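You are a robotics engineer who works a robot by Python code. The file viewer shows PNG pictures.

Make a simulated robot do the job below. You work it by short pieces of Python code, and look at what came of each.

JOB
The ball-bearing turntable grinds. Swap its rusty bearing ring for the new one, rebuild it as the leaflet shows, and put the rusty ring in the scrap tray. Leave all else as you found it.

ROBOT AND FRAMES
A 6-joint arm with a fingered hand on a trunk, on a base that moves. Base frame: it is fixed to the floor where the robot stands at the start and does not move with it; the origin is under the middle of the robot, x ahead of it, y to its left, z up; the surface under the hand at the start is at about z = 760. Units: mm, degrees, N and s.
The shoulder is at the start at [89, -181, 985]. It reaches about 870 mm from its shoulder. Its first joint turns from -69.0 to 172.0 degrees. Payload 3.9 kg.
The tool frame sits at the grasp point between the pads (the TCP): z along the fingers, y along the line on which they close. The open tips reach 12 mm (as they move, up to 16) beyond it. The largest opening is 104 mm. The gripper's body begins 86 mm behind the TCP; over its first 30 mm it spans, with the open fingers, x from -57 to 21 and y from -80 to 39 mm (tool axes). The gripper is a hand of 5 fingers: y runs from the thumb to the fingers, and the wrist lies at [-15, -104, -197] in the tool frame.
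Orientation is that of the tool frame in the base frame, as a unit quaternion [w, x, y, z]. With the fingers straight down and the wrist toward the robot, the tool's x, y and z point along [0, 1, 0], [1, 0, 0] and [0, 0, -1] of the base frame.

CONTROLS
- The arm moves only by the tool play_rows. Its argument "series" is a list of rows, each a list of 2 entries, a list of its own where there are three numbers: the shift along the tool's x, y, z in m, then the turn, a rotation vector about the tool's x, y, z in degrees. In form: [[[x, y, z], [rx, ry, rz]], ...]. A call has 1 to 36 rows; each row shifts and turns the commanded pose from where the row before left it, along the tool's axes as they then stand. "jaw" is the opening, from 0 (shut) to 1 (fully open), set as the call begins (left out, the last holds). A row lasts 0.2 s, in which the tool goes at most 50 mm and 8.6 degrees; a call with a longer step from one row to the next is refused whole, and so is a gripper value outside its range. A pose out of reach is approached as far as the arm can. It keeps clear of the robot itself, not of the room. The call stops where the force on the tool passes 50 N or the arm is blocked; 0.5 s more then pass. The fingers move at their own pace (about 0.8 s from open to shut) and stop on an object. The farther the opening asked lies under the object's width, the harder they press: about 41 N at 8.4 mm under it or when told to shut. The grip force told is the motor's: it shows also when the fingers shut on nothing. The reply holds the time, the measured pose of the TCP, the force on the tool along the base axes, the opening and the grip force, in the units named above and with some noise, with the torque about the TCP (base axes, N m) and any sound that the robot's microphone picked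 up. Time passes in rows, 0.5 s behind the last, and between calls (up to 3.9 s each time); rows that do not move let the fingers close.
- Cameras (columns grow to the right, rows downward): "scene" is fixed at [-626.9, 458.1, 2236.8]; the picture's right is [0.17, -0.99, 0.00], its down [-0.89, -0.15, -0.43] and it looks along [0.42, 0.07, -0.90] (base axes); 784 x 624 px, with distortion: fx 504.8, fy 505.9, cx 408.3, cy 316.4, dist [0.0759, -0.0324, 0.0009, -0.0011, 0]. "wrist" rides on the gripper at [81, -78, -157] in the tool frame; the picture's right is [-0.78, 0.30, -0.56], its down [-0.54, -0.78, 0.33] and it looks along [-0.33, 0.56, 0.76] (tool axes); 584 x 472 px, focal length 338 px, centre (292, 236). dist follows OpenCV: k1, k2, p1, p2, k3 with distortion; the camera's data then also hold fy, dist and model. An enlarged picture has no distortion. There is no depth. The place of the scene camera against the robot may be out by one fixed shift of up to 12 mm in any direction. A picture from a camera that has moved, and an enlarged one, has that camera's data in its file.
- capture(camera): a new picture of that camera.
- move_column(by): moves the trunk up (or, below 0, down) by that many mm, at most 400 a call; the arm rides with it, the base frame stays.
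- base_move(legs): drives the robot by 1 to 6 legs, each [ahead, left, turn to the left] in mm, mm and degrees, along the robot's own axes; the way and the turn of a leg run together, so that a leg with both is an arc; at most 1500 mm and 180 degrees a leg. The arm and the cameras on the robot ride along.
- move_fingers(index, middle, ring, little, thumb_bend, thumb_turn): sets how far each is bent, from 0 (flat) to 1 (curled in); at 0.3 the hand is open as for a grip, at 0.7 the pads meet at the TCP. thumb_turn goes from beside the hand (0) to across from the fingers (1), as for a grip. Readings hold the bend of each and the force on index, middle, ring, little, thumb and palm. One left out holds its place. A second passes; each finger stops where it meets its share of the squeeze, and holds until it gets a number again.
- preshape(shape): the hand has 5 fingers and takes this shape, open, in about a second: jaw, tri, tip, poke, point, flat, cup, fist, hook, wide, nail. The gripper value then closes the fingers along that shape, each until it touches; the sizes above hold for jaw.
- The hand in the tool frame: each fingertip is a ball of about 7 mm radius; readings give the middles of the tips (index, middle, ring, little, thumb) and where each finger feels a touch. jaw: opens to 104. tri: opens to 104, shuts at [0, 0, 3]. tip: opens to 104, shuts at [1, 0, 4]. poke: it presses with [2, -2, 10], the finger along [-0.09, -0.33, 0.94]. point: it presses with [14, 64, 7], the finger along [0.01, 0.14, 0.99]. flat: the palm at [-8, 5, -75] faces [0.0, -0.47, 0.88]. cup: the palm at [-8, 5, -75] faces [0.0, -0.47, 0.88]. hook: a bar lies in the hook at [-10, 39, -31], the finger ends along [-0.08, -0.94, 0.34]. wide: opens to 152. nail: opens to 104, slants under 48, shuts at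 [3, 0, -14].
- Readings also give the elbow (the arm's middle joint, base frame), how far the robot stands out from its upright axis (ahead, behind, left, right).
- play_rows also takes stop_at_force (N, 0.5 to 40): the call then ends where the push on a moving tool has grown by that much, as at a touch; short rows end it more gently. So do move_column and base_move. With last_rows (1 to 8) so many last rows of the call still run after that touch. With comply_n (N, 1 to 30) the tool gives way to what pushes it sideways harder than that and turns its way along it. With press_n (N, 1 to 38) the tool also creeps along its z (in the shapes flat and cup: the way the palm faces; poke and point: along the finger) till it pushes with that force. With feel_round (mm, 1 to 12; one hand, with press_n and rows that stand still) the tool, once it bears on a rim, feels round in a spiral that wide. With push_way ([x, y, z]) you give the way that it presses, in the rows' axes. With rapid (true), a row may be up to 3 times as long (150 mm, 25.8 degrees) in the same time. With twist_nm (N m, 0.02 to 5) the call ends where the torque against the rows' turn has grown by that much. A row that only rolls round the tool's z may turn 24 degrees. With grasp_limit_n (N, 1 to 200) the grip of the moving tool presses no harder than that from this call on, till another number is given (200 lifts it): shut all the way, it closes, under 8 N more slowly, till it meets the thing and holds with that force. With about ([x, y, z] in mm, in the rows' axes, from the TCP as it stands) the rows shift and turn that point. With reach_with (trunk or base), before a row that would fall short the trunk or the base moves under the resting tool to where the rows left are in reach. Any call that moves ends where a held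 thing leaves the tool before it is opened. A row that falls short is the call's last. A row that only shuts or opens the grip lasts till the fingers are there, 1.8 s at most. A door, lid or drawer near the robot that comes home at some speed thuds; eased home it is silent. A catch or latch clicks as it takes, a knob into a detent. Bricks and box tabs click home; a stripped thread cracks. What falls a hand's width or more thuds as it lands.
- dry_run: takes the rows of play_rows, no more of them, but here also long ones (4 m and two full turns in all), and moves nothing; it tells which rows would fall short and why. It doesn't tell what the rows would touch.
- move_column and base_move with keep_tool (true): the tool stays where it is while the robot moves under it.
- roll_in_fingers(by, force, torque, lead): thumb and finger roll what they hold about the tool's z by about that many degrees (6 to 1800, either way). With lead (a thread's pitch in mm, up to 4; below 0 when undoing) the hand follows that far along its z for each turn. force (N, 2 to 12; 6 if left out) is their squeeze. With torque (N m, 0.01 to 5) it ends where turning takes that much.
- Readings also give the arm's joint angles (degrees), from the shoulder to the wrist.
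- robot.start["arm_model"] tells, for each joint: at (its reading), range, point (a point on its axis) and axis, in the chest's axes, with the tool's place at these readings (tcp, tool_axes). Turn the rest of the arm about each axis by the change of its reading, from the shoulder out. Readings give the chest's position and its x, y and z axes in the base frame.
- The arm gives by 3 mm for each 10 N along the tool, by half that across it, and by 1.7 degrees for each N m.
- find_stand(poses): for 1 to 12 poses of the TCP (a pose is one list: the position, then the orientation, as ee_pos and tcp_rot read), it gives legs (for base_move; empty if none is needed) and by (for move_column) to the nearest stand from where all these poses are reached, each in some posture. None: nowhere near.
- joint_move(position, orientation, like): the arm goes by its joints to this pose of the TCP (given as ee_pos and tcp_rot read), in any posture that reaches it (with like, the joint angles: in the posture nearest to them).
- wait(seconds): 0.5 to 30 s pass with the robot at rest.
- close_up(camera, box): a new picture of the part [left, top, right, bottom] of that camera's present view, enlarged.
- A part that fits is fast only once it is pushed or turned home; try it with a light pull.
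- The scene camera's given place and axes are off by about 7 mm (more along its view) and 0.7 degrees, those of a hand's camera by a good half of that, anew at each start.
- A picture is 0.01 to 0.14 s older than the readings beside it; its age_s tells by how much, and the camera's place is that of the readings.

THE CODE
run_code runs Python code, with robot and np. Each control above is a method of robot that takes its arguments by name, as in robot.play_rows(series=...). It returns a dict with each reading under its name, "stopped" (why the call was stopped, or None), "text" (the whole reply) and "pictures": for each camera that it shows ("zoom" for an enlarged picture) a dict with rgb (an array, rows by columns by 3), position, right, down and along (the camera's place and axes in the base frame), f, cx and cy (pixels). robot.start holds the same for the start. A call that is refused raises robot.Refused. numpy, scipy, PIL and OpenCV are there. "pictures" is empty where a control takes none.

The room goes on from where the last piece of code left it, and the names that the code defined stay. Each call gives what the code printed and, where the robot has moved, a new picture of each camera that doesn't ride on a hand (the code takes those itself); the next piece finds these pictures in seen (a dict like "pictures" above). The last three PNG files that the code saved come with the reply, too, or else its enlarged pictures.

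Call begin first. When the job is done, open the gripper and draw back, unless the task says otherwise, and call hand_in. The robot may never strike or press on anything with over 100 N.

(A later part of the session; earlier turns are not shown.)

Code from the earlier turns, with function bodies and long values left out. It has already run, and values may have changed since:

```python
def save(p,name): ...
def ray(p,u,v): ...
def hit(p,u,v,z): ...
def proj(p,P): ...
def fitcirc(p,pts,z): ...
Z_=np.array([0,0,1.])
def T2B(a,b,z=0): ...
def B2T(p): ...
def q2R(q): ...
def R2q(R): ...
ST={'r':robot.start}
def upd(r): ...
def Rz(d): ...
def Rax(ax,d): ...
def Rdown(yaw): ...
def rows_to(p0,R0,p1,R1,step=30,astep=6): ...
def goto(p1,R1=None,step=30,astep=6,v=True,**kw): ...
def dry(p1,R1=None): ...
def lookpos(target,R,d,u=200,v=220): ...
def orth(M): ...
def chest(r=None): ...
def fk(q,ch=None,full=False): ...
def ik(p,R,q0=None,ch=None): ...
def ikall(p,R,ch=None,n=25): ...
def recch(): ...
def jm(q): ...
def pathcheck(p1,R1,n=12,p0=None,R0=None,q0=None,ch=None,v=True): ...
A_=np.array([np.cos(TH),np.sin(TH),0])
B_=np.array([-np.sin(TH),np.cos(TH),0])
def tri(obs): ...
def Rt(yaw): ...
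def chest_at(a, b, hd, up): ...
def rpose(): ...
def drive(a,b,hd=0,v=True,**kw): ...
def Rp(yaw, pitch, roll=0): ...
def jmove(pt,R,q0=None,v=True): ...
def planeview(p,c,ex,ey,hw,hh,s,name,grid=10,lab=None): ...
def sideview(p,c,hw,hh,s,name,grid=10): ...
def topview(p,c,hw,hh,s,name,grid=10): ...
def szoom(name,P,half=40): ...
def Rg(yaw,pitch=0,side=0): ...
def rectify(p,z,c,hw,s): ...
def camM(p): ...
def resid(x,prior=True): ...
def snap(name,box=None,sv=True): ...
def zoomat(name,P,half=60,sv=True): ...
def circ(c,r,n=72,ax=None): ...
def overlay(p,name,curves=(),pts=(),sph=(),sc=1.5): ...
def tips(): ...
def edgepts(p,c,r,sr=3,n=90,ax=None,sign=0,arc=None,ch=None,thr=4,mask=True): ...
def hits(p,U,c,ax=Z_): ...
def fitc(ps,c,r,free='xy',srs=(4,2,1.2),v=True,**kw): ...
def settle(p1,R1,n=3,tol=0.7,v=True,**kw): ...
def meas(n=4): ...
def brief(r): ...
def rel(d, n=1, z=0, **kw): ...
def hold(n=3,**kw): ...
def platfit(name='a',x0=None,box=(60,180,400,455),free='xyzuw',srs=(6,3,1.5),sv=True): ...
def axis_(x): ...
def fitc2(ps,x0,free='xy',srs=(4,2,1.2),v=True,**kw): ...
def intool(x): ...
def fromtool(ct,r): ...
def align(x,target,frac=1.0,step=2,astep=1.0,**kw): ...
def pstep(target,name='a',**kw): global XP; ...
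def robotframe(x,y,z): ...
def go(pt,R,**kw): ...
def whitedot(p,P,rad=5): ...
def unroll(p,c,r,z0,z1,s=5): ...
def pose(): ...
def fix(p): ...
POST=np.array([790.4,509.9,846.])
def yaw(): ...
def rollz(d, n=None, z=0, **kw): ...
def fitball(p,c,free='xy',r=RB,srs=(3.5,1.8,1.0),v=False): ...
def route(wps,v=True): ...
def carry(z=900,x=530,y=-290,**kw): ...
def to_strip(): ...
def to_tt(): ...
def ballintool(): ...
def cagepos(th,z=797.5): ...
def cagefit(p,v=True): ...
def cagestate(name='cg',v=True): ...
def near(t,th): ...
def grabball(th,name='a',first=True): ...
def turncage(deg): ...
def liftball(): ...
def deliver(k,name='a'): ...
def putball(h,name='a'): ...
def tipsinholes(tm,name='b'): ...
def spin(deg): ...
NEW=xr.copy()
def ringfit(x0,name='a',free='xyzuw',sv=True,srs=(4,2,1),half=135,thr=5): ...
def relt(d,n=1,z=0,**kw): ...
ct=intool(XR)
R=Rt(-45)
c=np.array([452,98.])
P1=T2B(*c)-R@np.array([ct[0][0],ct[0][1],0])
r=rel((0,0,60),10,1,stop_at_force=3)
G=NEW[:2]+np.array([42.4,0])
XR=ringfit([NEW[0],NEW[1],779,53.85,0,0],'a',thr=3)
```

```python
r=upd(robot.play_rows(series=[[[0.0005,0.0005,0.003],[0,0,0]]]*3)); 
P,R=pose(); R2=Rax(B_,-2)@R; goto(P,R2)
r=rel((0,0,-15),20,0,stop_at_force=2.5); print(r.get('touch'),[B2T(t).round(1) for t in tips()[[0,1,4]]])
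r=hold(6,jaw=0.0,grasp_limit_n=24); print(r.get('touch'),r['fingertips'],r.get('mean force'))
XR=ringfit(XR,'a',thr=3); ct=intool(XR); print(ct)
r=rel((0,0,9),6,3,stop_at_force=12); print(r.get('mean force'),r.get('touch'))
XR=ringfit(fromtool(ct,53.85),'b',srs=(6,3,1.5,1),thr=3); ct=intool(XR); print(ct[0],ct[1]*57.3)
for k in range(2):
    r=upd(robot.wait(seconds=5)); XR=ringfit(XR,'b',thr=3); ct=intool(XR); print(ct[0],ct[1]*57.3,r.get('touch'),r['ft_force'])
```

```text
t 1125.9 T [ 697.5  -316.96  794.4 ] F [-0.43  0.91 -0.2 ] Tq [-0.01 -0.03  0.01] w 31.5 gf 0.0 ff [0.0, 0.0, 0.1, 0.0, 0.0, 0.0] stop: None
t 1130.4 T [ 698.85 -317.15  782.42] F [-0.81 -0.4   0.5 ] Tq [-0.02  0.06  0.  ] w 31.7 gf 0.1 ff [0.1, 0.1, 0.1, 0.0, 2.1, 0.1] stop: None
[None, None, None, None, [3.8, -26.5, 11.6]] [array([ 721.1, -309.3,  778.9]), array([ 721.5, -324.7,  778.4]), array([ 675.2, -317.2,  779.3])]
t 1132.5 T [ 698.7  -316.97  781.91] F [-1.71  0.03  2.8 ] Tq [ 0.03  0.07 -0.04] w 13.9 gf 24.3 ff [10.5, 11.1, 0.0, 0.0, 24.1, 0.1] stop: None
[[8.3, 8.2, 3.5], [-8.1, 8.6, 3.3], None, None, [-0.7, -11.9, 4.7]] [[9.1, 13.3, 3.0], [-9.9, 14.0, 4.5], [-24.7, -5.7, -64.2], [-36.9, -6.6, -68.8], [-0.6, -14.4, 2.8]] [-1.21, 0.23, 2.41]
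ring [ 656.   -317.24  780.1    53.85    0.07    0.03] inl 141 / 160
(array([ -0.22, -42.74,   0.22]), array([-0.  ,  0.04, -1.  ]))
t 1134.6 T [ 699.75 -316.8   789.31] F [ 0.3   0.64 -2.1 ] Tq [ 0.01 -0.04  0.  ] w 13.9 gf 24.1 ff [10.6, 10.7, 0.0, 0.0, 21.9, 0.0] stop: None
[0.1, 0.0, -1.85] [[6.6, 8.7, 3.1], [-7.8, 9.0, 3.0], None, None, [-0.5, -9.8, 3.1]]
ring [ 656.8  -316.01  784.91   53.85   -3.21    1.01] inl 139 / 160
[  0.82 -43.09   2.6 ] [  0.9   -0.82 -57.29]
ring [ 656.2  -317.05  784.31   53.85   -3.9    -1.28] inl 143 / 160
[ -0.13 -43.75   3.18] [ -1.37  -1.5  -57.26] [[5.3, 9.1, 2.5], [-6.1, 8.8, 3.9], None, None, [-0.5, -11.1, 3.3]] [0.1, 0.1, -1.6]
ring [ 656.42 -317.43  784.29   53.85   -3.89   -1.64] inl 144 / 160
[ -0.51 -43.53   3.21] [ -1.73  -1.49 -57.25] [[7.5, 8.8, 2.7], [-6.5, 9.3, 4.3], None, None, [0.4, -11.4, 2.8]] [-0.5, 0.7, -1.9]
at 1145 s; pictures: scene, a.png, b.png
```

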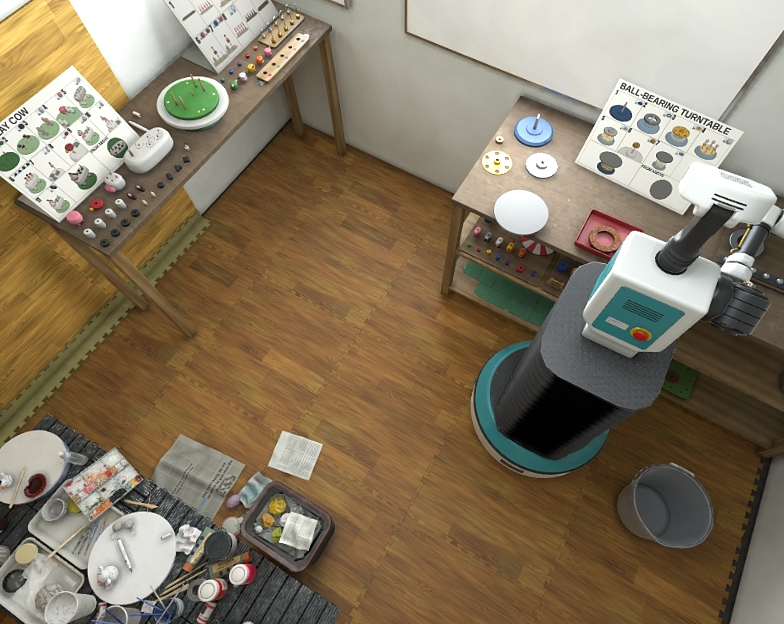

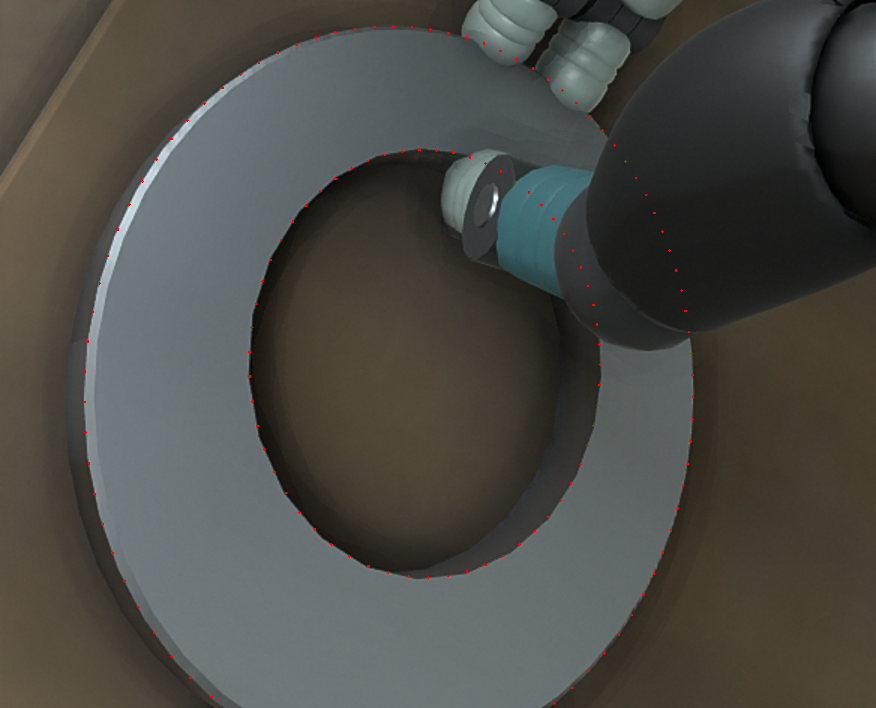

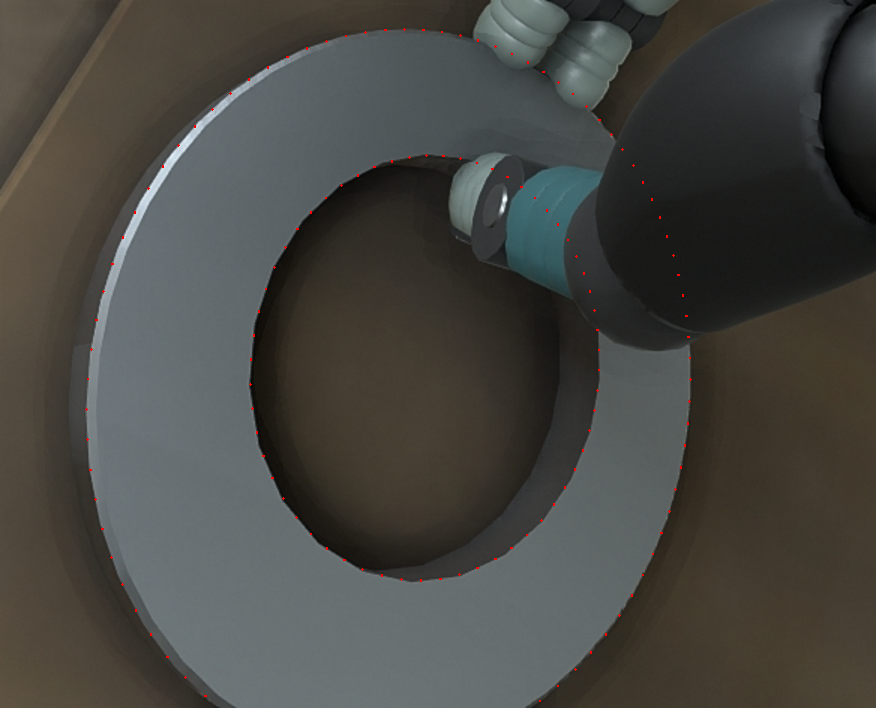

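```python
P,R=pose(); goto(P+Z_*10,Rt(0),step=3)
XR=ringfit(fromtool(ct,53.85),'b',thr=3); c1=intool(XR); print(c1[0],c1[1]*57.3)
r=upd(robot.wait(seconds=8)); XR=ringfit(XR,'b',thr=3); ct=intool(XR); print(ct[0],ct[1]*57.3,r.get('touch'))
if ct[0][2]-c1[0][2]<0.6 and ct[0][2]<4.5:
    r=rel((0,0,35),5,0)
    go(B2T(robotframe(545,-240,835)),Rt(rpose()[2]-5),step=15,astep=3)
    XR=ringfit(fromtool(ct,53.85),'b',thr=3); ct=intool(XR); print(ct[0],ct[1]*57.3)
```

```text
t 1145.8 T [ 699.7  -316.42  800.27] F [-0.01  0.32 -1.7 ] Tq [-0.02 -0.1  -0.01] w 12.4 gf 24.2 ff [10.8, 12.4, 0.1, 0.0, 22.8, 0.0] stop: None
ring [ 656.16 -316.84  796.88   53.85   -1.71   -1.7 ] inl 144 / 161
[ -0.34 -43.55   3.29] [ -1.76  -1.58 -57.25]
ring [ 655.81 -316.14  796.12   53.85   -1.64   -0.31] inl 145 / 162
[  1.18 -43.59   3.48] [ -0.56  -1.78 -57.27] [[7.7, 8.8, 2.4], [-6.3, 8.4, 4.4], None, None, [0.7, -10.2, 2.6]]
t 1155.3 T [ 699.26 -315.75  834.23] F [-0.18 -0.38 -1.6 ] Tq [ 0.01 -0.09  0.02] w 12.3 gf 23.7 ff [10.2, 14.0, 0.0, 0.0, 23.0, 0.1] stop: None
t 1157.8 T [ 580.75 -243.48  834.56] F [ 0.27 -0.75 -2.  ] Tq [ 0.01 -0.09  0.01] w 11.7 gf 24.0 ff [9.7, 11.8, 0.1, 0.0, 22.1, 0.0] stop: None
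ring [ 537.56 -242.07  831.43   53.85   -1.06   -0.39] inl 137 / 157
[ -2.19 -43.16   3.15] [ -0.5   -1.05 -57.29]
at 1158 s; pictures: scene, b.png
```

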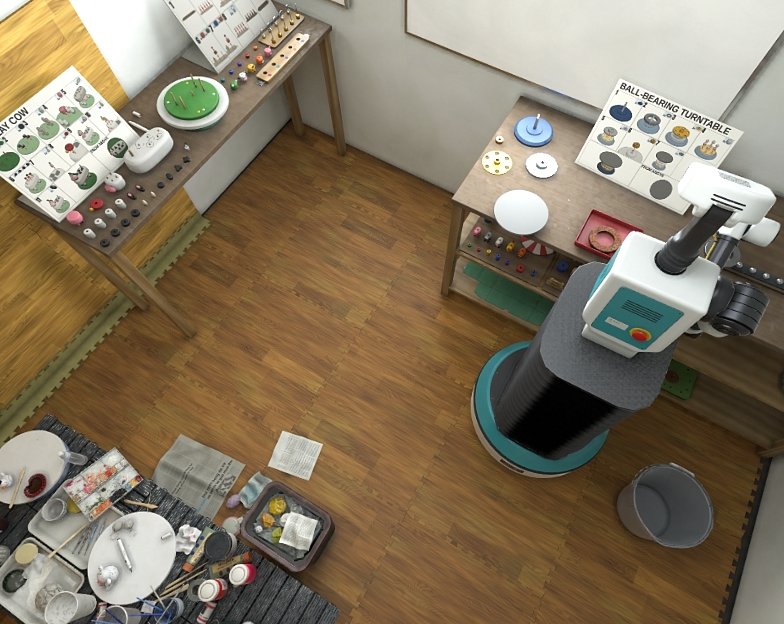

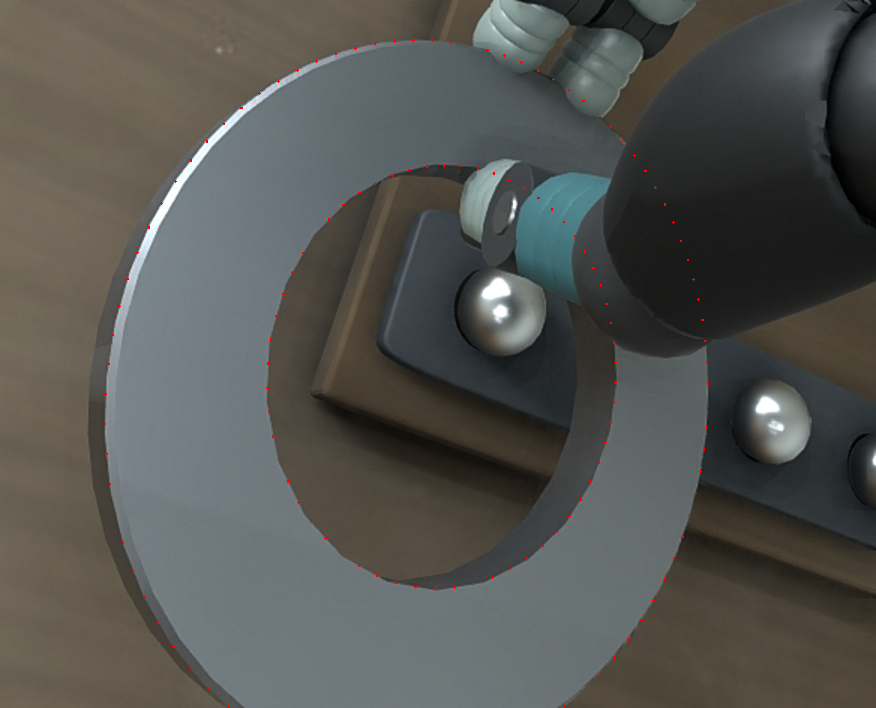

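```python
route([(-10,60,0),(-10,560,0),(0,560,25)])
XR=ringfit(fromtool(ct,53.85),'b',thr=3); print(intool(XR),B2T(pose()[0]))
P=B2T(pose()[0]); go((P[0],P[1],880),Rt(20),step=10)
go((690,500,880),Rt(5),step=12,astep=3)
r=drive(0,560,40); r=drive(48,625,40)
print(B2T(pose()[0]),yaw())
```

```text
robot [  0.38 558.17  24.9 ] stop None t 1163.7 w 12.8 [10.1, 13.3, 0.0, 0.1, 22.9, 0.0]
ring [559.21 545.23 832.15  53.85  -1.26  -1.78] inl 103 / 161
(array([ -3.32, -43.11,   3.73]), array([-0.02, -0.03, -1.  ])) [598.78 562.69 835.8 ]
t 1165.2 T [597.81 562.23 880.46] F [-0.35  0.09 -1.7 ] Tq [ 0.07 -0.09  0.  ] w 12.8 gf 23.9 ff [10.2, 13.1, 0.0, 0.1, 22.8, 0.1] stop: None
t 1167.7 T [691.5  498.69 879.57] F [ 0.79  0.17 -1.2 ] Tq [ 0.01 -0.04  0.02] w 12.8 gf 24.0 ff [11.0, 12.1, 0.0, 0.0, 22.8, 0.0] stop: None
robot [  2.57 559.48  39.7 ] tcpT [683.27 679.15 879.7 ] stop None t 1169.1
robot [ 44.91 625.4   39.9 ] tcpT [727.26 746.41 879.2 ] stop None t 1170.9
[726.55 746.03 879.57] 20.363979887901767
at 1171 s; pictures: scene, b.png
```

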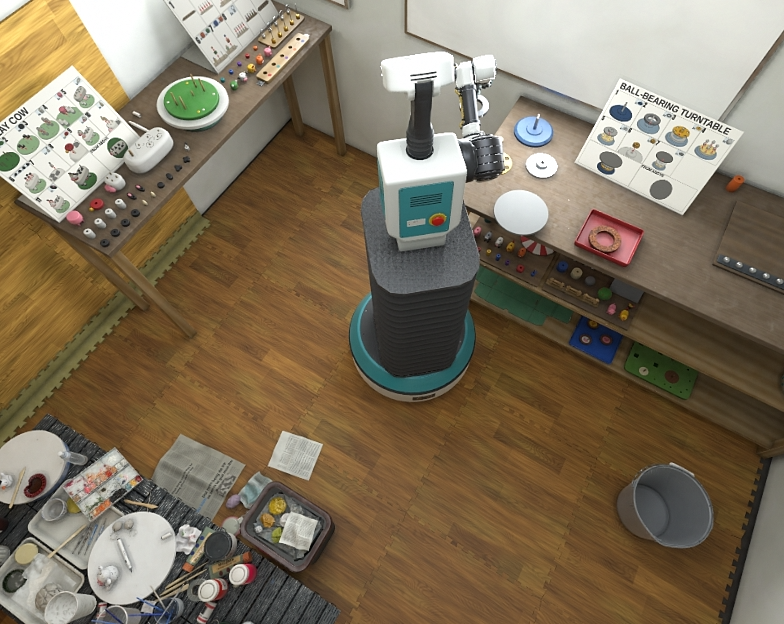

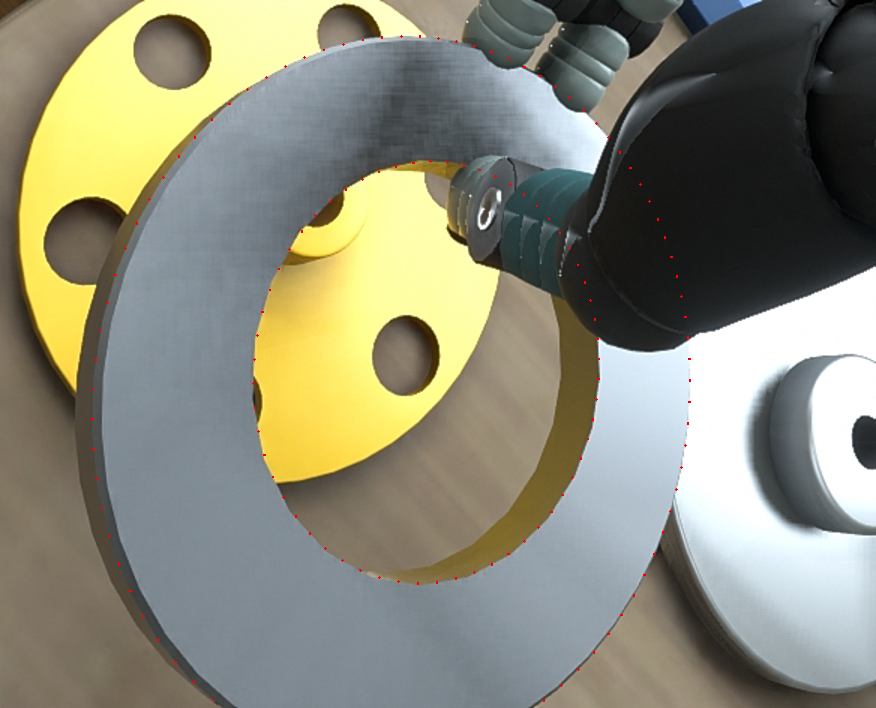

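```python
R=Rt(-10); P1=T2B(POST[0],POST[1])+R@np.array([0,59,0])
go((P1@A_,P1@B_,880),R,step=15,astep=3); hold(2); print(ST['r']['joint angles'])
XR=ringfit(fromtool(ct,53.85),'a',thr=3); ct=intool(XR); print(ct[0],ct[1]*57.3)
p=snap('x',[100,200,400,442],False); x=whitedot(p,T2B(*POST)); P,R=pose(); print('post in tool',R.T@(T2B(*x)-P))
overlay(p,'b',[circ(T2B(*x),3),circ(T2B(x[0],x[1],780),30)])
```

```text
t 1175.2 T [849.93 500.98 879.93] F [-0.08 -0.67 -1.3 ] Tq [ 0.01 -0.06 -0.01] w 12.7 gf 24.1 ff [11.7, 13.5, 0.0, 0.0, 23.7, 0.0] stop: None
t 1175.6 T [850.35 501.1  880.12] F [-0.23  0.34 -1.7 ] Tq [-0.01 -0.06  0.03] w 12.7 gf 24.7 ff [11.8, 13.5, 0.0, 0.0, 23.7, 0.1] stop: None
[37.0, 38.7, 0.0, 66.6, 11.2, -73.9, 35.3]
ring [807.24 506.61 875.82  53.85  -3.1    0.11] inl 125 / 163
[ -2.05 -43.42   4.29] [ -0.41  -3.06 -57.22]
post in tool [ -0.73 -59.68  34.1 ]
at 1176 s; pictures: scene, a.png, b.png
```

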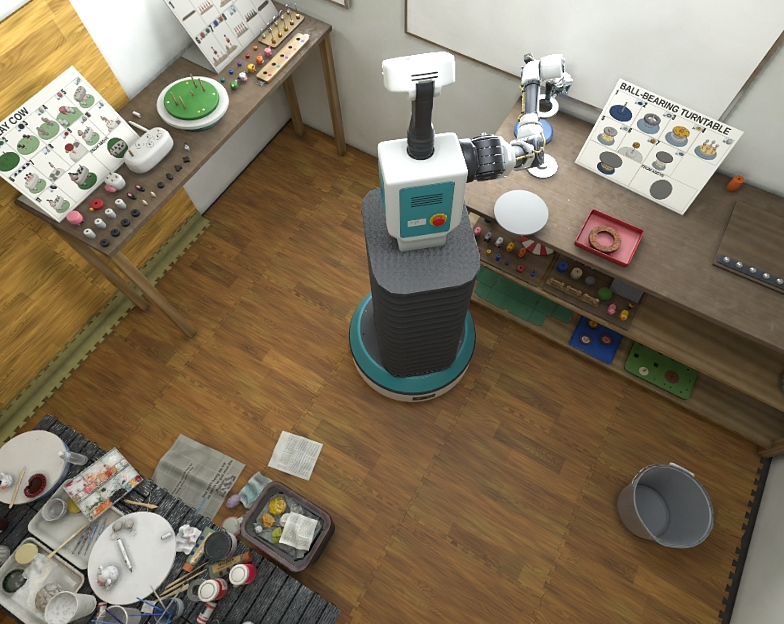

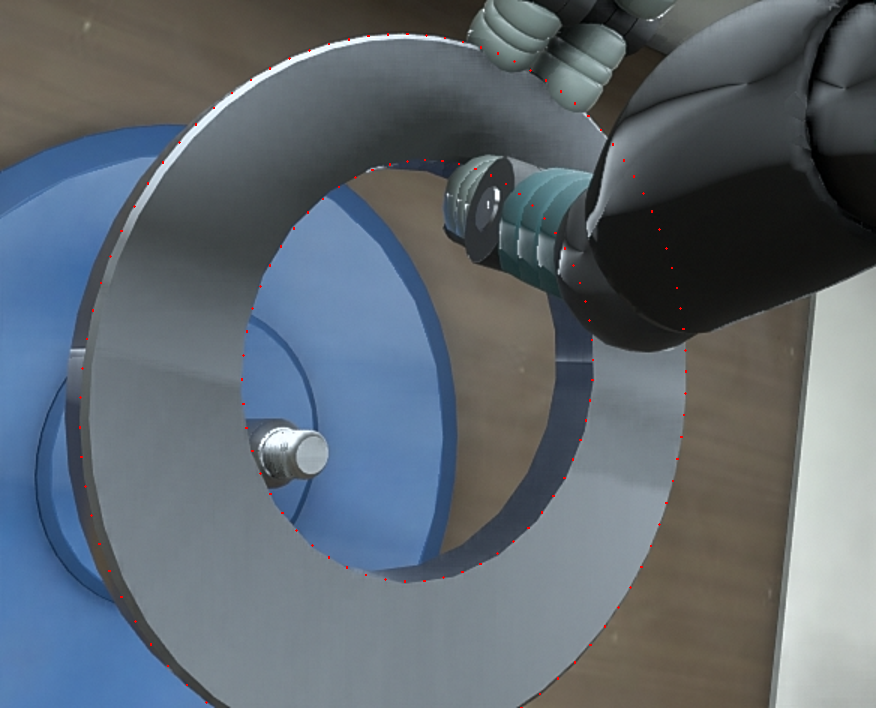

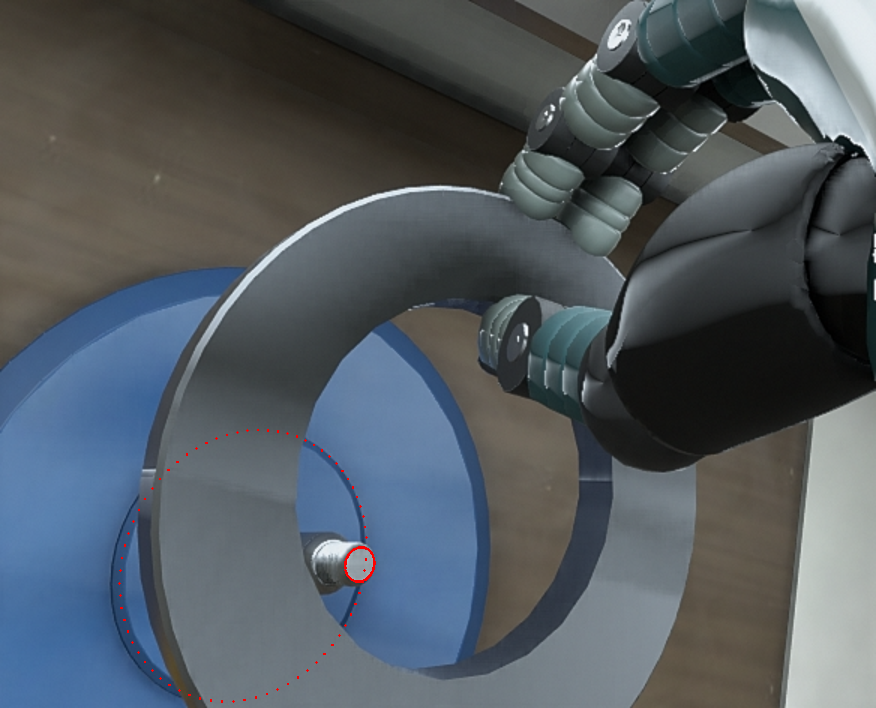

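```python
r=rel((0,0,-76),19,1,stop_at_force=3); p=snap('a',[100,200,400,442])
if not r['stopped']:
    r=rel((0,0,-16),24,0,stop_at_force=3.5); print(r.get('touch'))
    XR=ringfit(fromtool(ct,53.85),'b',thr=3,srs=(6,3,1.5,1)); print(intool(XR))
```

```text
t 1180.0 T [849.39 500.94 803.95] F [-0.26  0.44 -2.9 ] Tq [-0.01 -0.08 -0.01] w 12.7 gf 24.3 ff [11.9, 12.9, 0.0, 0.0, 23.6, 0.1] stop: None
t 1185.4 T [851.15 500.42 790.45] F [-0.09 -0.03  0.6 ] Tq [-0.04  0.09 -0.03] w 12.7 gf 24.1 ff [11.0, 12.6, 0.0, 0.0, 23.6, 0.1] stop: stopped in row 24: the force on the tool changed by as much as was asked; the commanded pose now lies on the row's line, as far along as the tool got
[[6.5, 10.2, 3.4], [-7.9, 10.6, 3.7], None, None, [-1.2, -9.7, 2.7]]
ring [808.95 505.56 788.98  53.85   2.37   0.23] inl 90 / 157
(array([ -2.27, -42.44,   1.7 ]), array([ 0.01,  0.03, -1.  ]))
at 1185 s; pictures: scene, a.png, b.png
```

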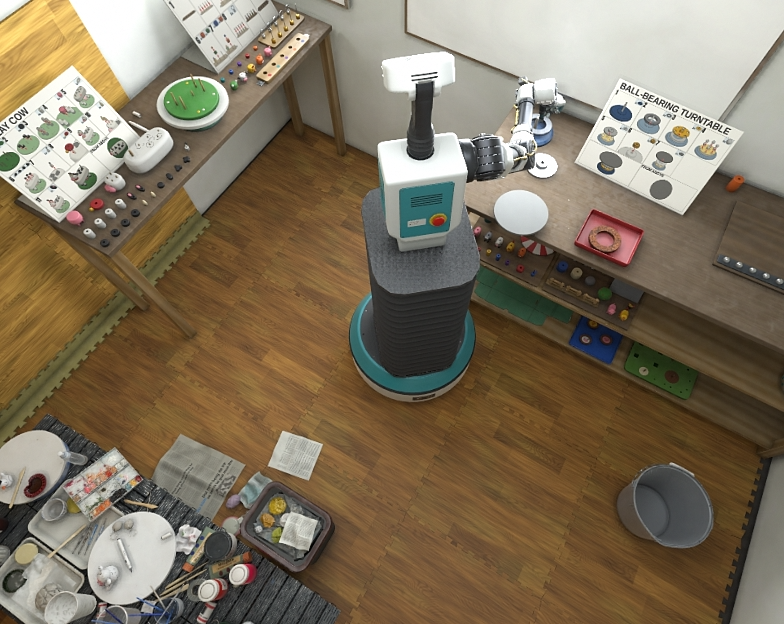

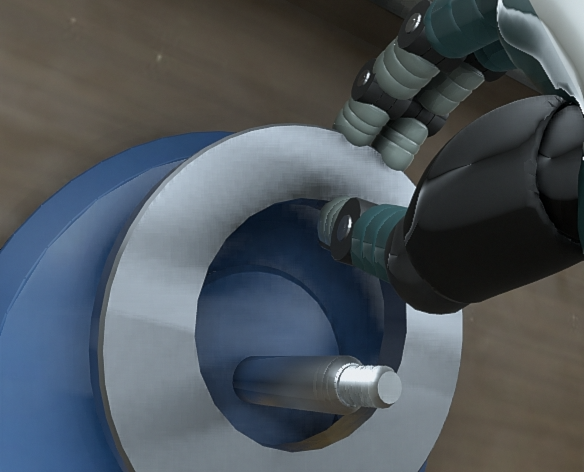

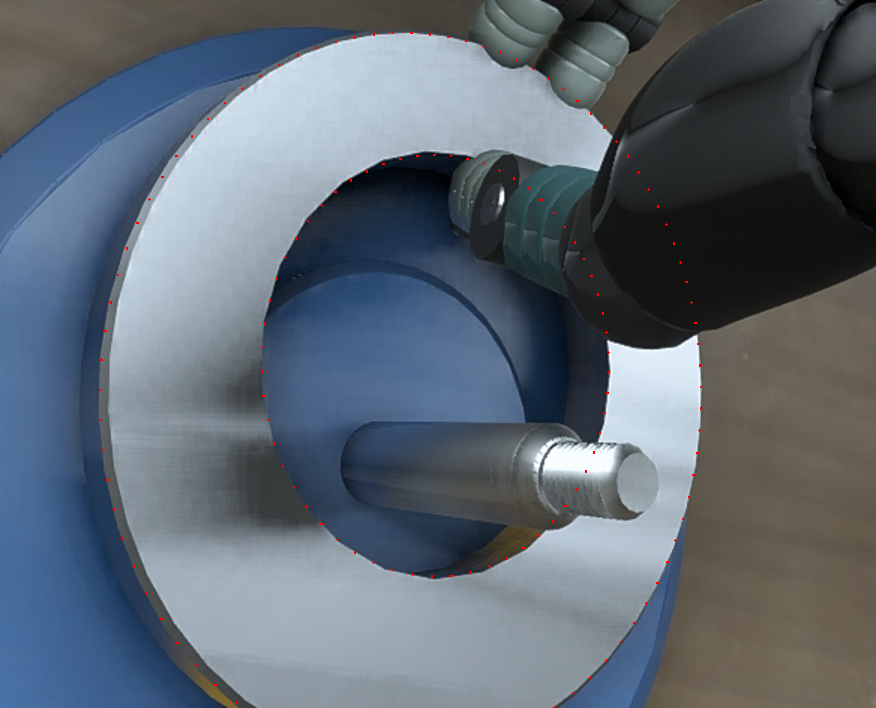

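```python
r=hold(5,jaw=0.27); r=rel((0,0,95),19,1,stop_at_force=3)
r=upd(robot.preshape(shape='wide')); r=hold(4,jaw=0.82); print(r['fingertips'])
go((775,485,895),Rt(-10)); hold(2)
XR=ringfit([809,505.6,789,53.85,3,0],'a',thr=3)
p=zoomat('x',T2B(*POST),60,False); x=whitedot(p,T2B(*POST)); print(x)
off=XR[:2]-x[:2]; yw=np.degrees(np.arctan2(off[1],off[0])); print(off,yw)
```

```text
t 1187.2 T [850.32 500.21 788.65] F [ 0.11 -0.6   0.2 ] Tq [-0.   -0.02 -0.01] w 29.5 gf 0.1 ff [0.0, 0.0, 0.1, 0.0, 0.1, 0.1] stop: None
t 1191.5 T [851.17 502.85 884.81] F [ 0.93 -0.52 -0.4 ] Tq [-0.    0.03 -0.01] w 29.5 gf 0.1 ff [0.1, 0.0, 0.0, 0.0, 0.0, 0.1] stop: None
t 1194.4 T [848.87 502.52 883.42] F [-2.8  0.7 -0.9] Tq [-0.02  0.   -0.03] w 124.6 gf 0.2 ff [0.0, 3.3, 0.0, 0.1, 0.0, 0.1] stop: None
[[6.4, 68.8, -3.2], [-10.9, 67.6, -0.8], [-27.0, 70.9, -6.3], [-42.7, 66.4, -27.1], [0.4, -69.7, -4.9]]
t 1195.5 T [776.7  483.41 898.34] F [-0.03 -0.22  0.  ] Tq [ 0.02 -0.03 -0.02] w 125.3 gf 0.0 ff [0.0, 0.1, 0.1, 0.0, 0.0, 0.1] stop: None
  !! off by [ 1.07 -2.07  3.34] 0.4 | ["joints allow a turn about the tool's z of: [100.0, -100.0]", 'trunk travel left (down, up): [-312.0, 145.0]']
t 1195.9 T [777.73 483.34 898.29] F [-0.01  0.63  0.6 ] Tq [-0.   -0.02  0.04] w 125.3 gf 0.0 ff [0.1, 0.1, 0.0, 0.0, 0.1, 0.1] stop: None
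ring [810.57 505.04 786.39  53.85   3.48  -0.54] inl 167 / 210
[791.44 510.08 846.  ]
[19.13 -5.05] -14.772855948838128
at 1196 s; pictures: scene, a.png
```

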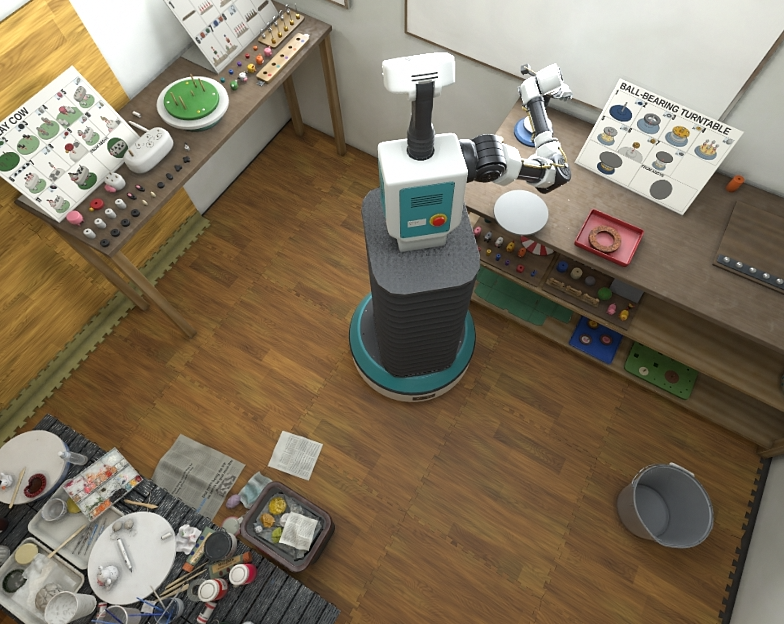

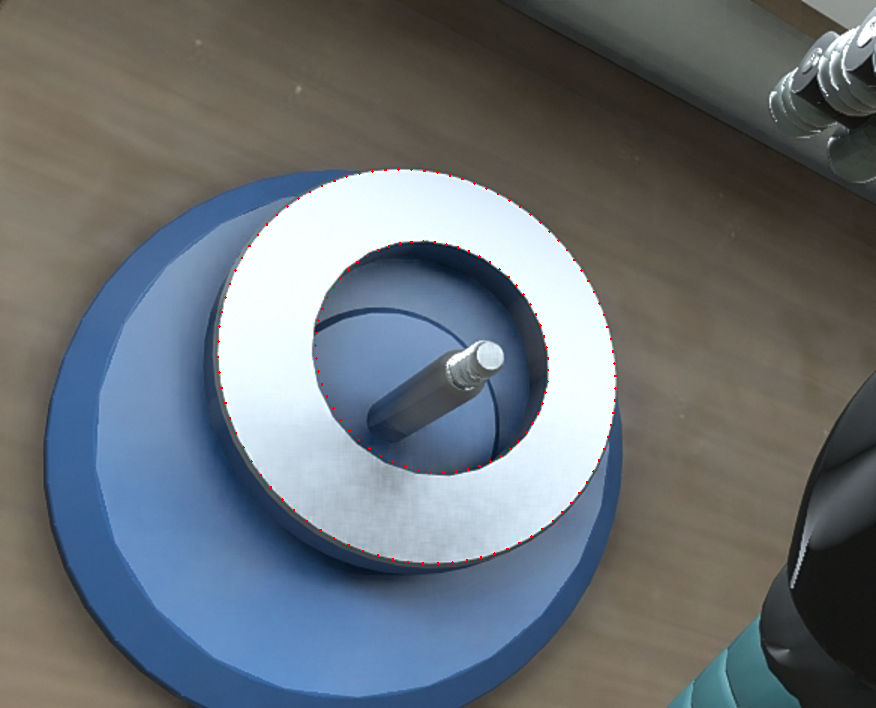

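```python
R=Rt(-15); rc=np.array([809.6,505.5]); P1=T2B(*rc)-R@np.array([-2.3,3.5,0])
go((P1@A_,P1@B_,890),R,v=False); go((P1@A_,P1@B_,805),R,step=6,stop_at_force=3); hold(2)
XR=ringfit([*rc,789,53.85,3.4,-.7],'a',thr=3); c=intool(XR)[0]; print(c,ST['r']['fingertips'])
P=pose()[0]
r=relt((c[0]+2.3,c[1]-3.5,P[2]-791),5,2,stop_at_force=3)
P=pose()[0]; r=relt((0,0,P[2]-784.5),8,2,stop_at_force=2.5)
p=snap('b',[100,130,480,437]); print([B2T(t).round(1) for t in tips()])
```

```text
t 1200.5 T [808.2  509.42 804.28] F [ 0.32  0.01 -0.4 ] Tq [0.01 0.04 0.02] w 125.3 gf 0.1 ff [0.1, 0.0, 0.0, 0.0, 0.1, 0.1] stop: None
t 1201.0 T [807.93 509.85 804.24] F [-0.65 -0.87 -0.2 ] Tq [-0.04  0.02 -0.02] w 125.3 gf 0.0 ff [0.0, 0.1, 0.0, 0.0, 0.0, 0.1] stop: None
ring [808.88 506.03 789.61  53.85   3.37  -0.02] inl 137 / 172
[-3.38  1.88 14.65] [[6.4, 68.8, -3.2], [-11.2, 69.5, -1.6], [-27.0, 70.9, -6.3], [-42.7, 66.4, -27.1], [0.4, -69.7, -4.9]]
t 1202.6 T [805.07 508.38 790.06] F [0.34 0.23 0.6 ] Tq [ 0.05 -0.02  0.01] w 125.3 gf 0.1 ff [0.0, 0.0, 0.0, 0.0, 0.1, 0.0] stop: None
t 1204.8 T [806.98 509.5  784.7 ] F [-1.23 -0.12  0.5 ] Tq [-0.02 -0.02  0.  ] w 125.3 gf 0.0 ff [0.0, 0.0, 0.0, 0.0, 0.1, 0.0] stop: None
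[array([875.1, 497.7, 788. ]), array([871.1, 480.5, 786.4]), array([868.4, 464.9, 791.2]), array([859.9, 451.1, 812.1]), array([739.8, 528.1, 789.5])]
at 1205 s; pictures: scene, a.png, b.png
```

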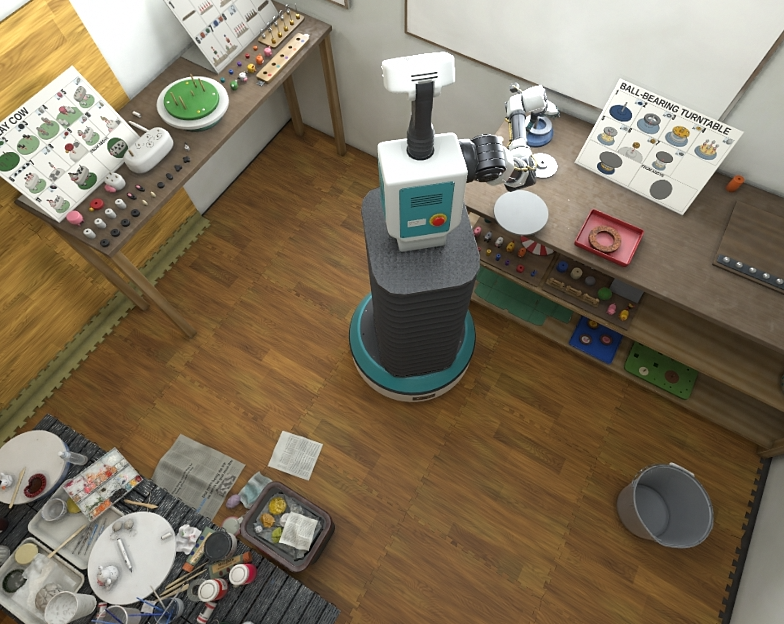

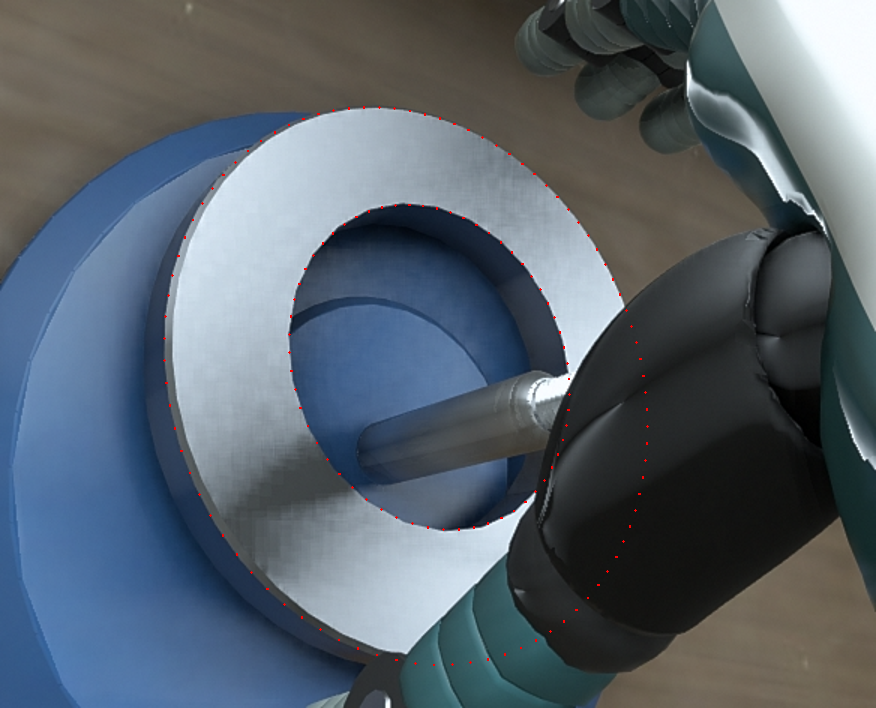

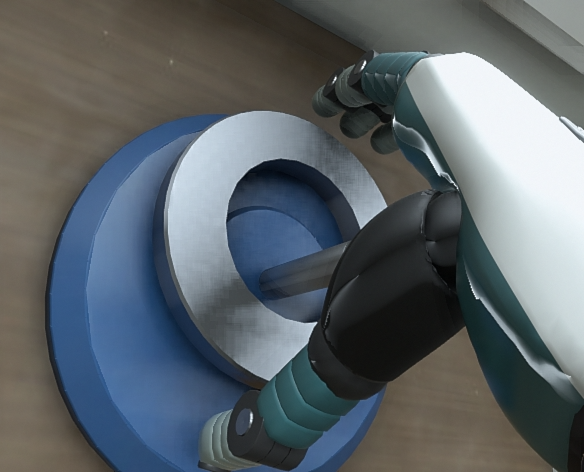

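```python
r=relt((-0.8,-17,0),12,2,stop_at_force=3)
XR=ringfit([798,508.5,789,53.85,3,0],'a',thr=3,srs=(6,4,2,1)); c=intool(XR)[0]; print(c)
P,R=pose(); print('post-ring in tool',R.T@(T2B(*POST[:2],XR[2])-T2B(*XR[:3])))
```

```text
t 1207.9 T [789.24 511.58 785.57] F [ 0.23 -0.66  0.5 ] Tq [-0.    0.01  0.  ] w 125.8 gf 0.0 ff [0.5, 0.0, 0.0, 0.1, 0.1, 0.0] stop: None
ring [798.21 506.72 788.57  53.85   2.02  -1.17] inl 117 / 160
[-2.34  9.95 -2.94]
post-ring in tool [ 1.89 -7.47 -0.04]
at 1208 s; pictures: scene, a.png
```

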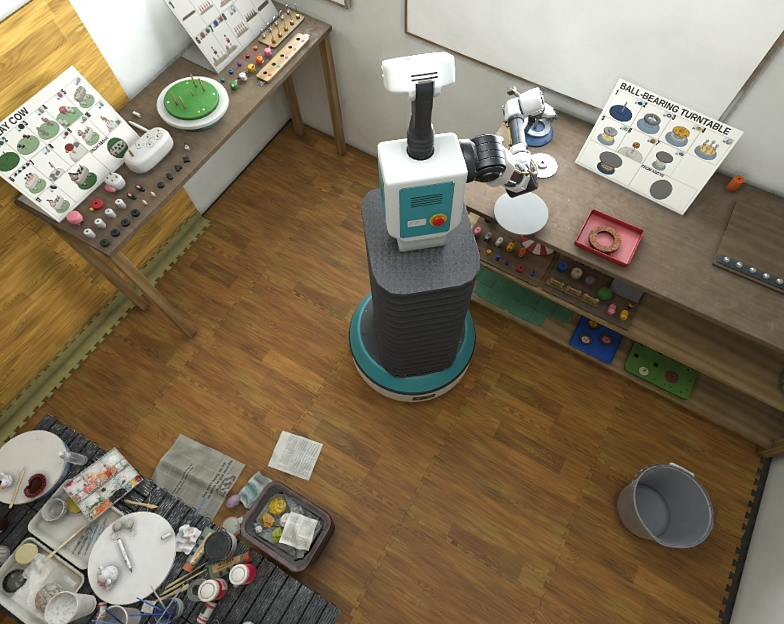

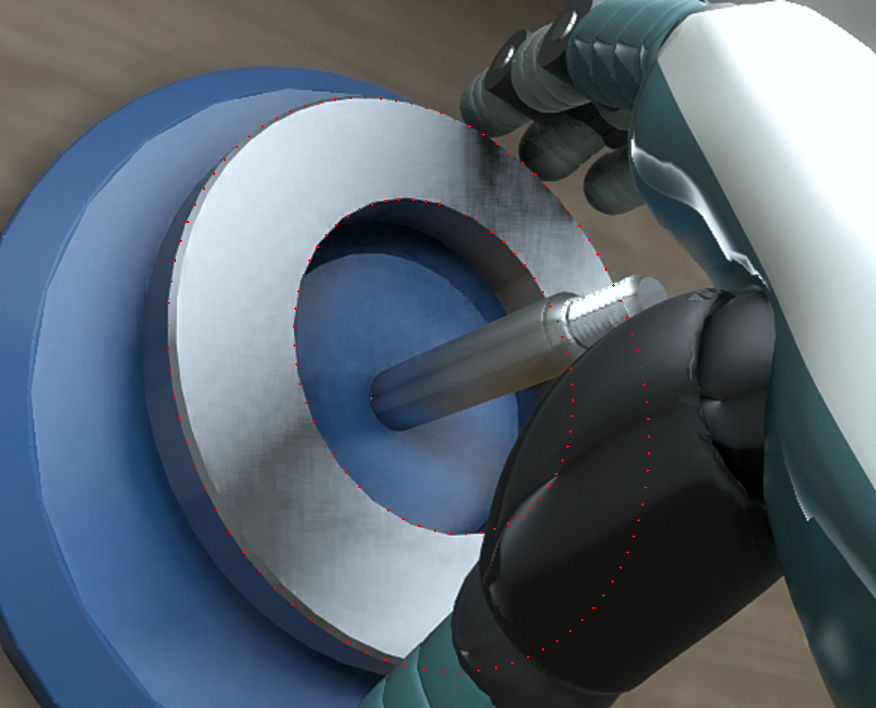

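```python
r=relt((0,2,0),1,1); r=relt((-4,0,0),2,1)
r=relt((2.5,-10.5,0),14,2,stop_at_force=2.5)
XR=ringfit([792,510,787.5,53.85,1,0],'a',thr=3,srs=(4,2,1)); c=intool(XR)[0]; print(c)
P,R=pose(); print('post-ring in tool',R.T@(T2B(*POST[:2],XR[2])-T2B(*XR[:3])))
```

```text
t 1208.5 T [790.44 510.97 784.  ] F [ 0.5   0.07 -0.1 ] Tq [ 0.01  0.   -0.03] w 125.4 gf 0.0 ff [0.0, 0.0, 0.0, 0.0, 0.0, 0.0] stop: None
t 1209.2 T [789.54 507.87 785.  ] F [ 0.42 -0.59 -0.8 ] Tq [-0.04 -0.03  0.02] w 125.9 gf 0.1 ff [0.1, 0.0, 0.0, 0.1, 0.1, 0.1] stop: None
t 1212.6 T [780.09 513.5  785.5 ] F [0.75 0.27 0.3 ] Tq [-0.02 -0.02 -0.01] w 125.1 gf 0.0 ff [0.9, 0.0, 0.0, 0.0, 0.1, 0.1] stop: None
ring [791.4  509.28 784.28  53.85  -0.67   1.21] inl 90 / 152
[-1.1  12.02  1.26]
post-ring in tool [ 1.21 -0.23 -0.01]
at 1213 s; pictures: scene, a.png
```

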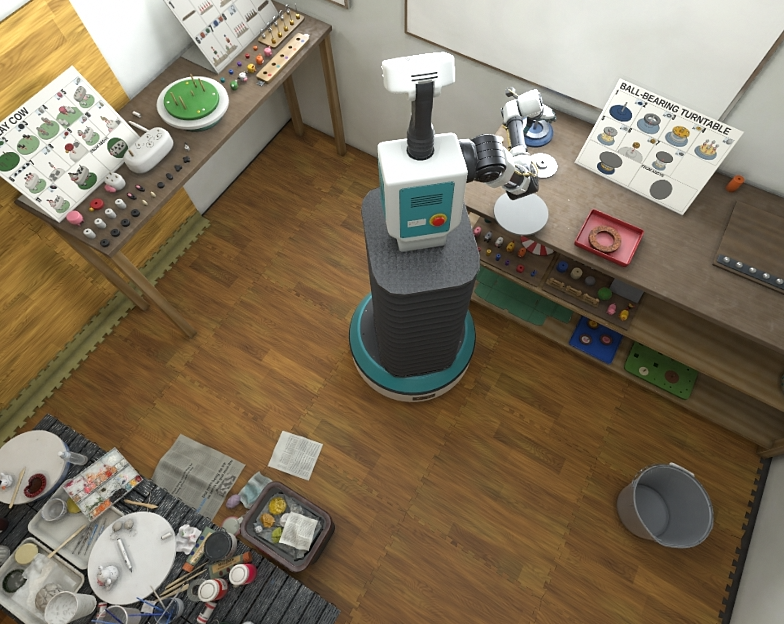

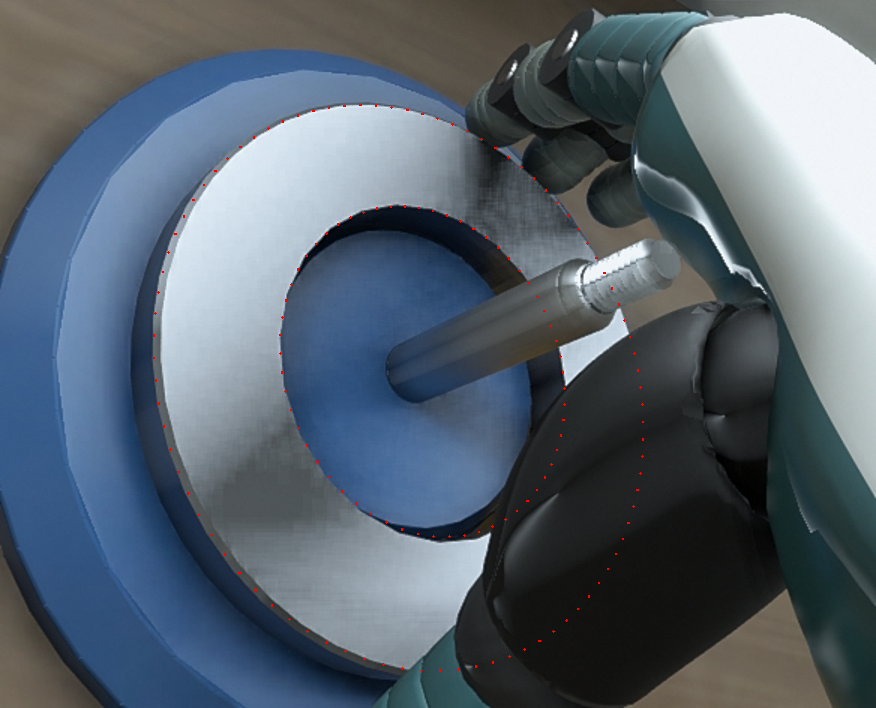

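```python
r=relt((0,5,-1),2,1); r=rel((0,0,90),15,1,stop_at_force=4)
go((760,480,900),Rt(-15)); hold(2)
XR=ringfit([791.5,510,787,53.85,0,0],'a',thr=3,half=100)
p=zoomat('x',T2B(*POST),60,False); x=whitedot(p,T2B(*POST)); print(x)
go((680,560,850),Rp(-30,15)); hold(2)
XR=ringfit(XR,'b',thr=3,half=100)
```

```text
t 1213.5 T [784.63 511.48 786.35] F [0.39 0.99 0.4 ] Tq [-0.   -0.02  0.01] w 125.8 gf 0.0 ff [0.0, 0.0, 0.0, 0.0, 0.0, 0.1] stop: None
t 1217.5 T [782.55 512.15 875.84] F [-0.61  0.21  0.1 ] Tq [-0.03 -0.    0.02] w 125.9 gf 0.0 ff [0.1, 0.0, 0.1, 0.0, 0.0, 0.0] stop: None
t 1218.4 T [761.86 478.53 902.34] F [ 0.77 -0.36  0.  ] Tq [ 0.01 -0.02  0.  ] w 125.9 gf 0.1 ff [0.1, 0.0, 0.0, 0.0, 0.0, 0.0] stop: None
  !! off by [ 1.25 -2.01  2.34] 0.7 | ["joints allow a turn about the tool's z of: [70.0, -120.0]", 'trunk travel left (down, up): [-312.0, 145.0]']
t 1219.0 T [762.03 479.62 901.46] F [ 0.39 -0.5  -0.3 ] Tq [-0.03 -0.02  0.  ] w 125.9 gf 0.0 ff [0.1, 0.0, 0.0, 0.0, 0.1, 0.0] stop: None
ring [792.39 509.88 782.89  53.85   0.03  -0.14] inl 152 / 206
[791.22 511.01 846.  ]
t 1220.6 T [679.5  557.79 849.42] F [ 1.09 -0.67  0.  ] Tq [-0.03  0.05 -0.01] w 125.9 gf 0.0 ff [0.0, 0.0, 0.1, 0.0, 0.0, 0.0] stop: None
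t 1221.1 T [679.24 558.21 849.69] F [-0.13  0.06 -0.4 ] Tq [-0.02 -0.02 -0.01] w 125.9 gf 0.1 ff [0.1, 0.0, 0.0, 0.0, 0.1, 0.0] stop: None
ring [791.88 507.9  785.26  53.85  -0.34   0.63] inl 169 / 200
at 1221 s; pictures: scene, a.png, b.png
```

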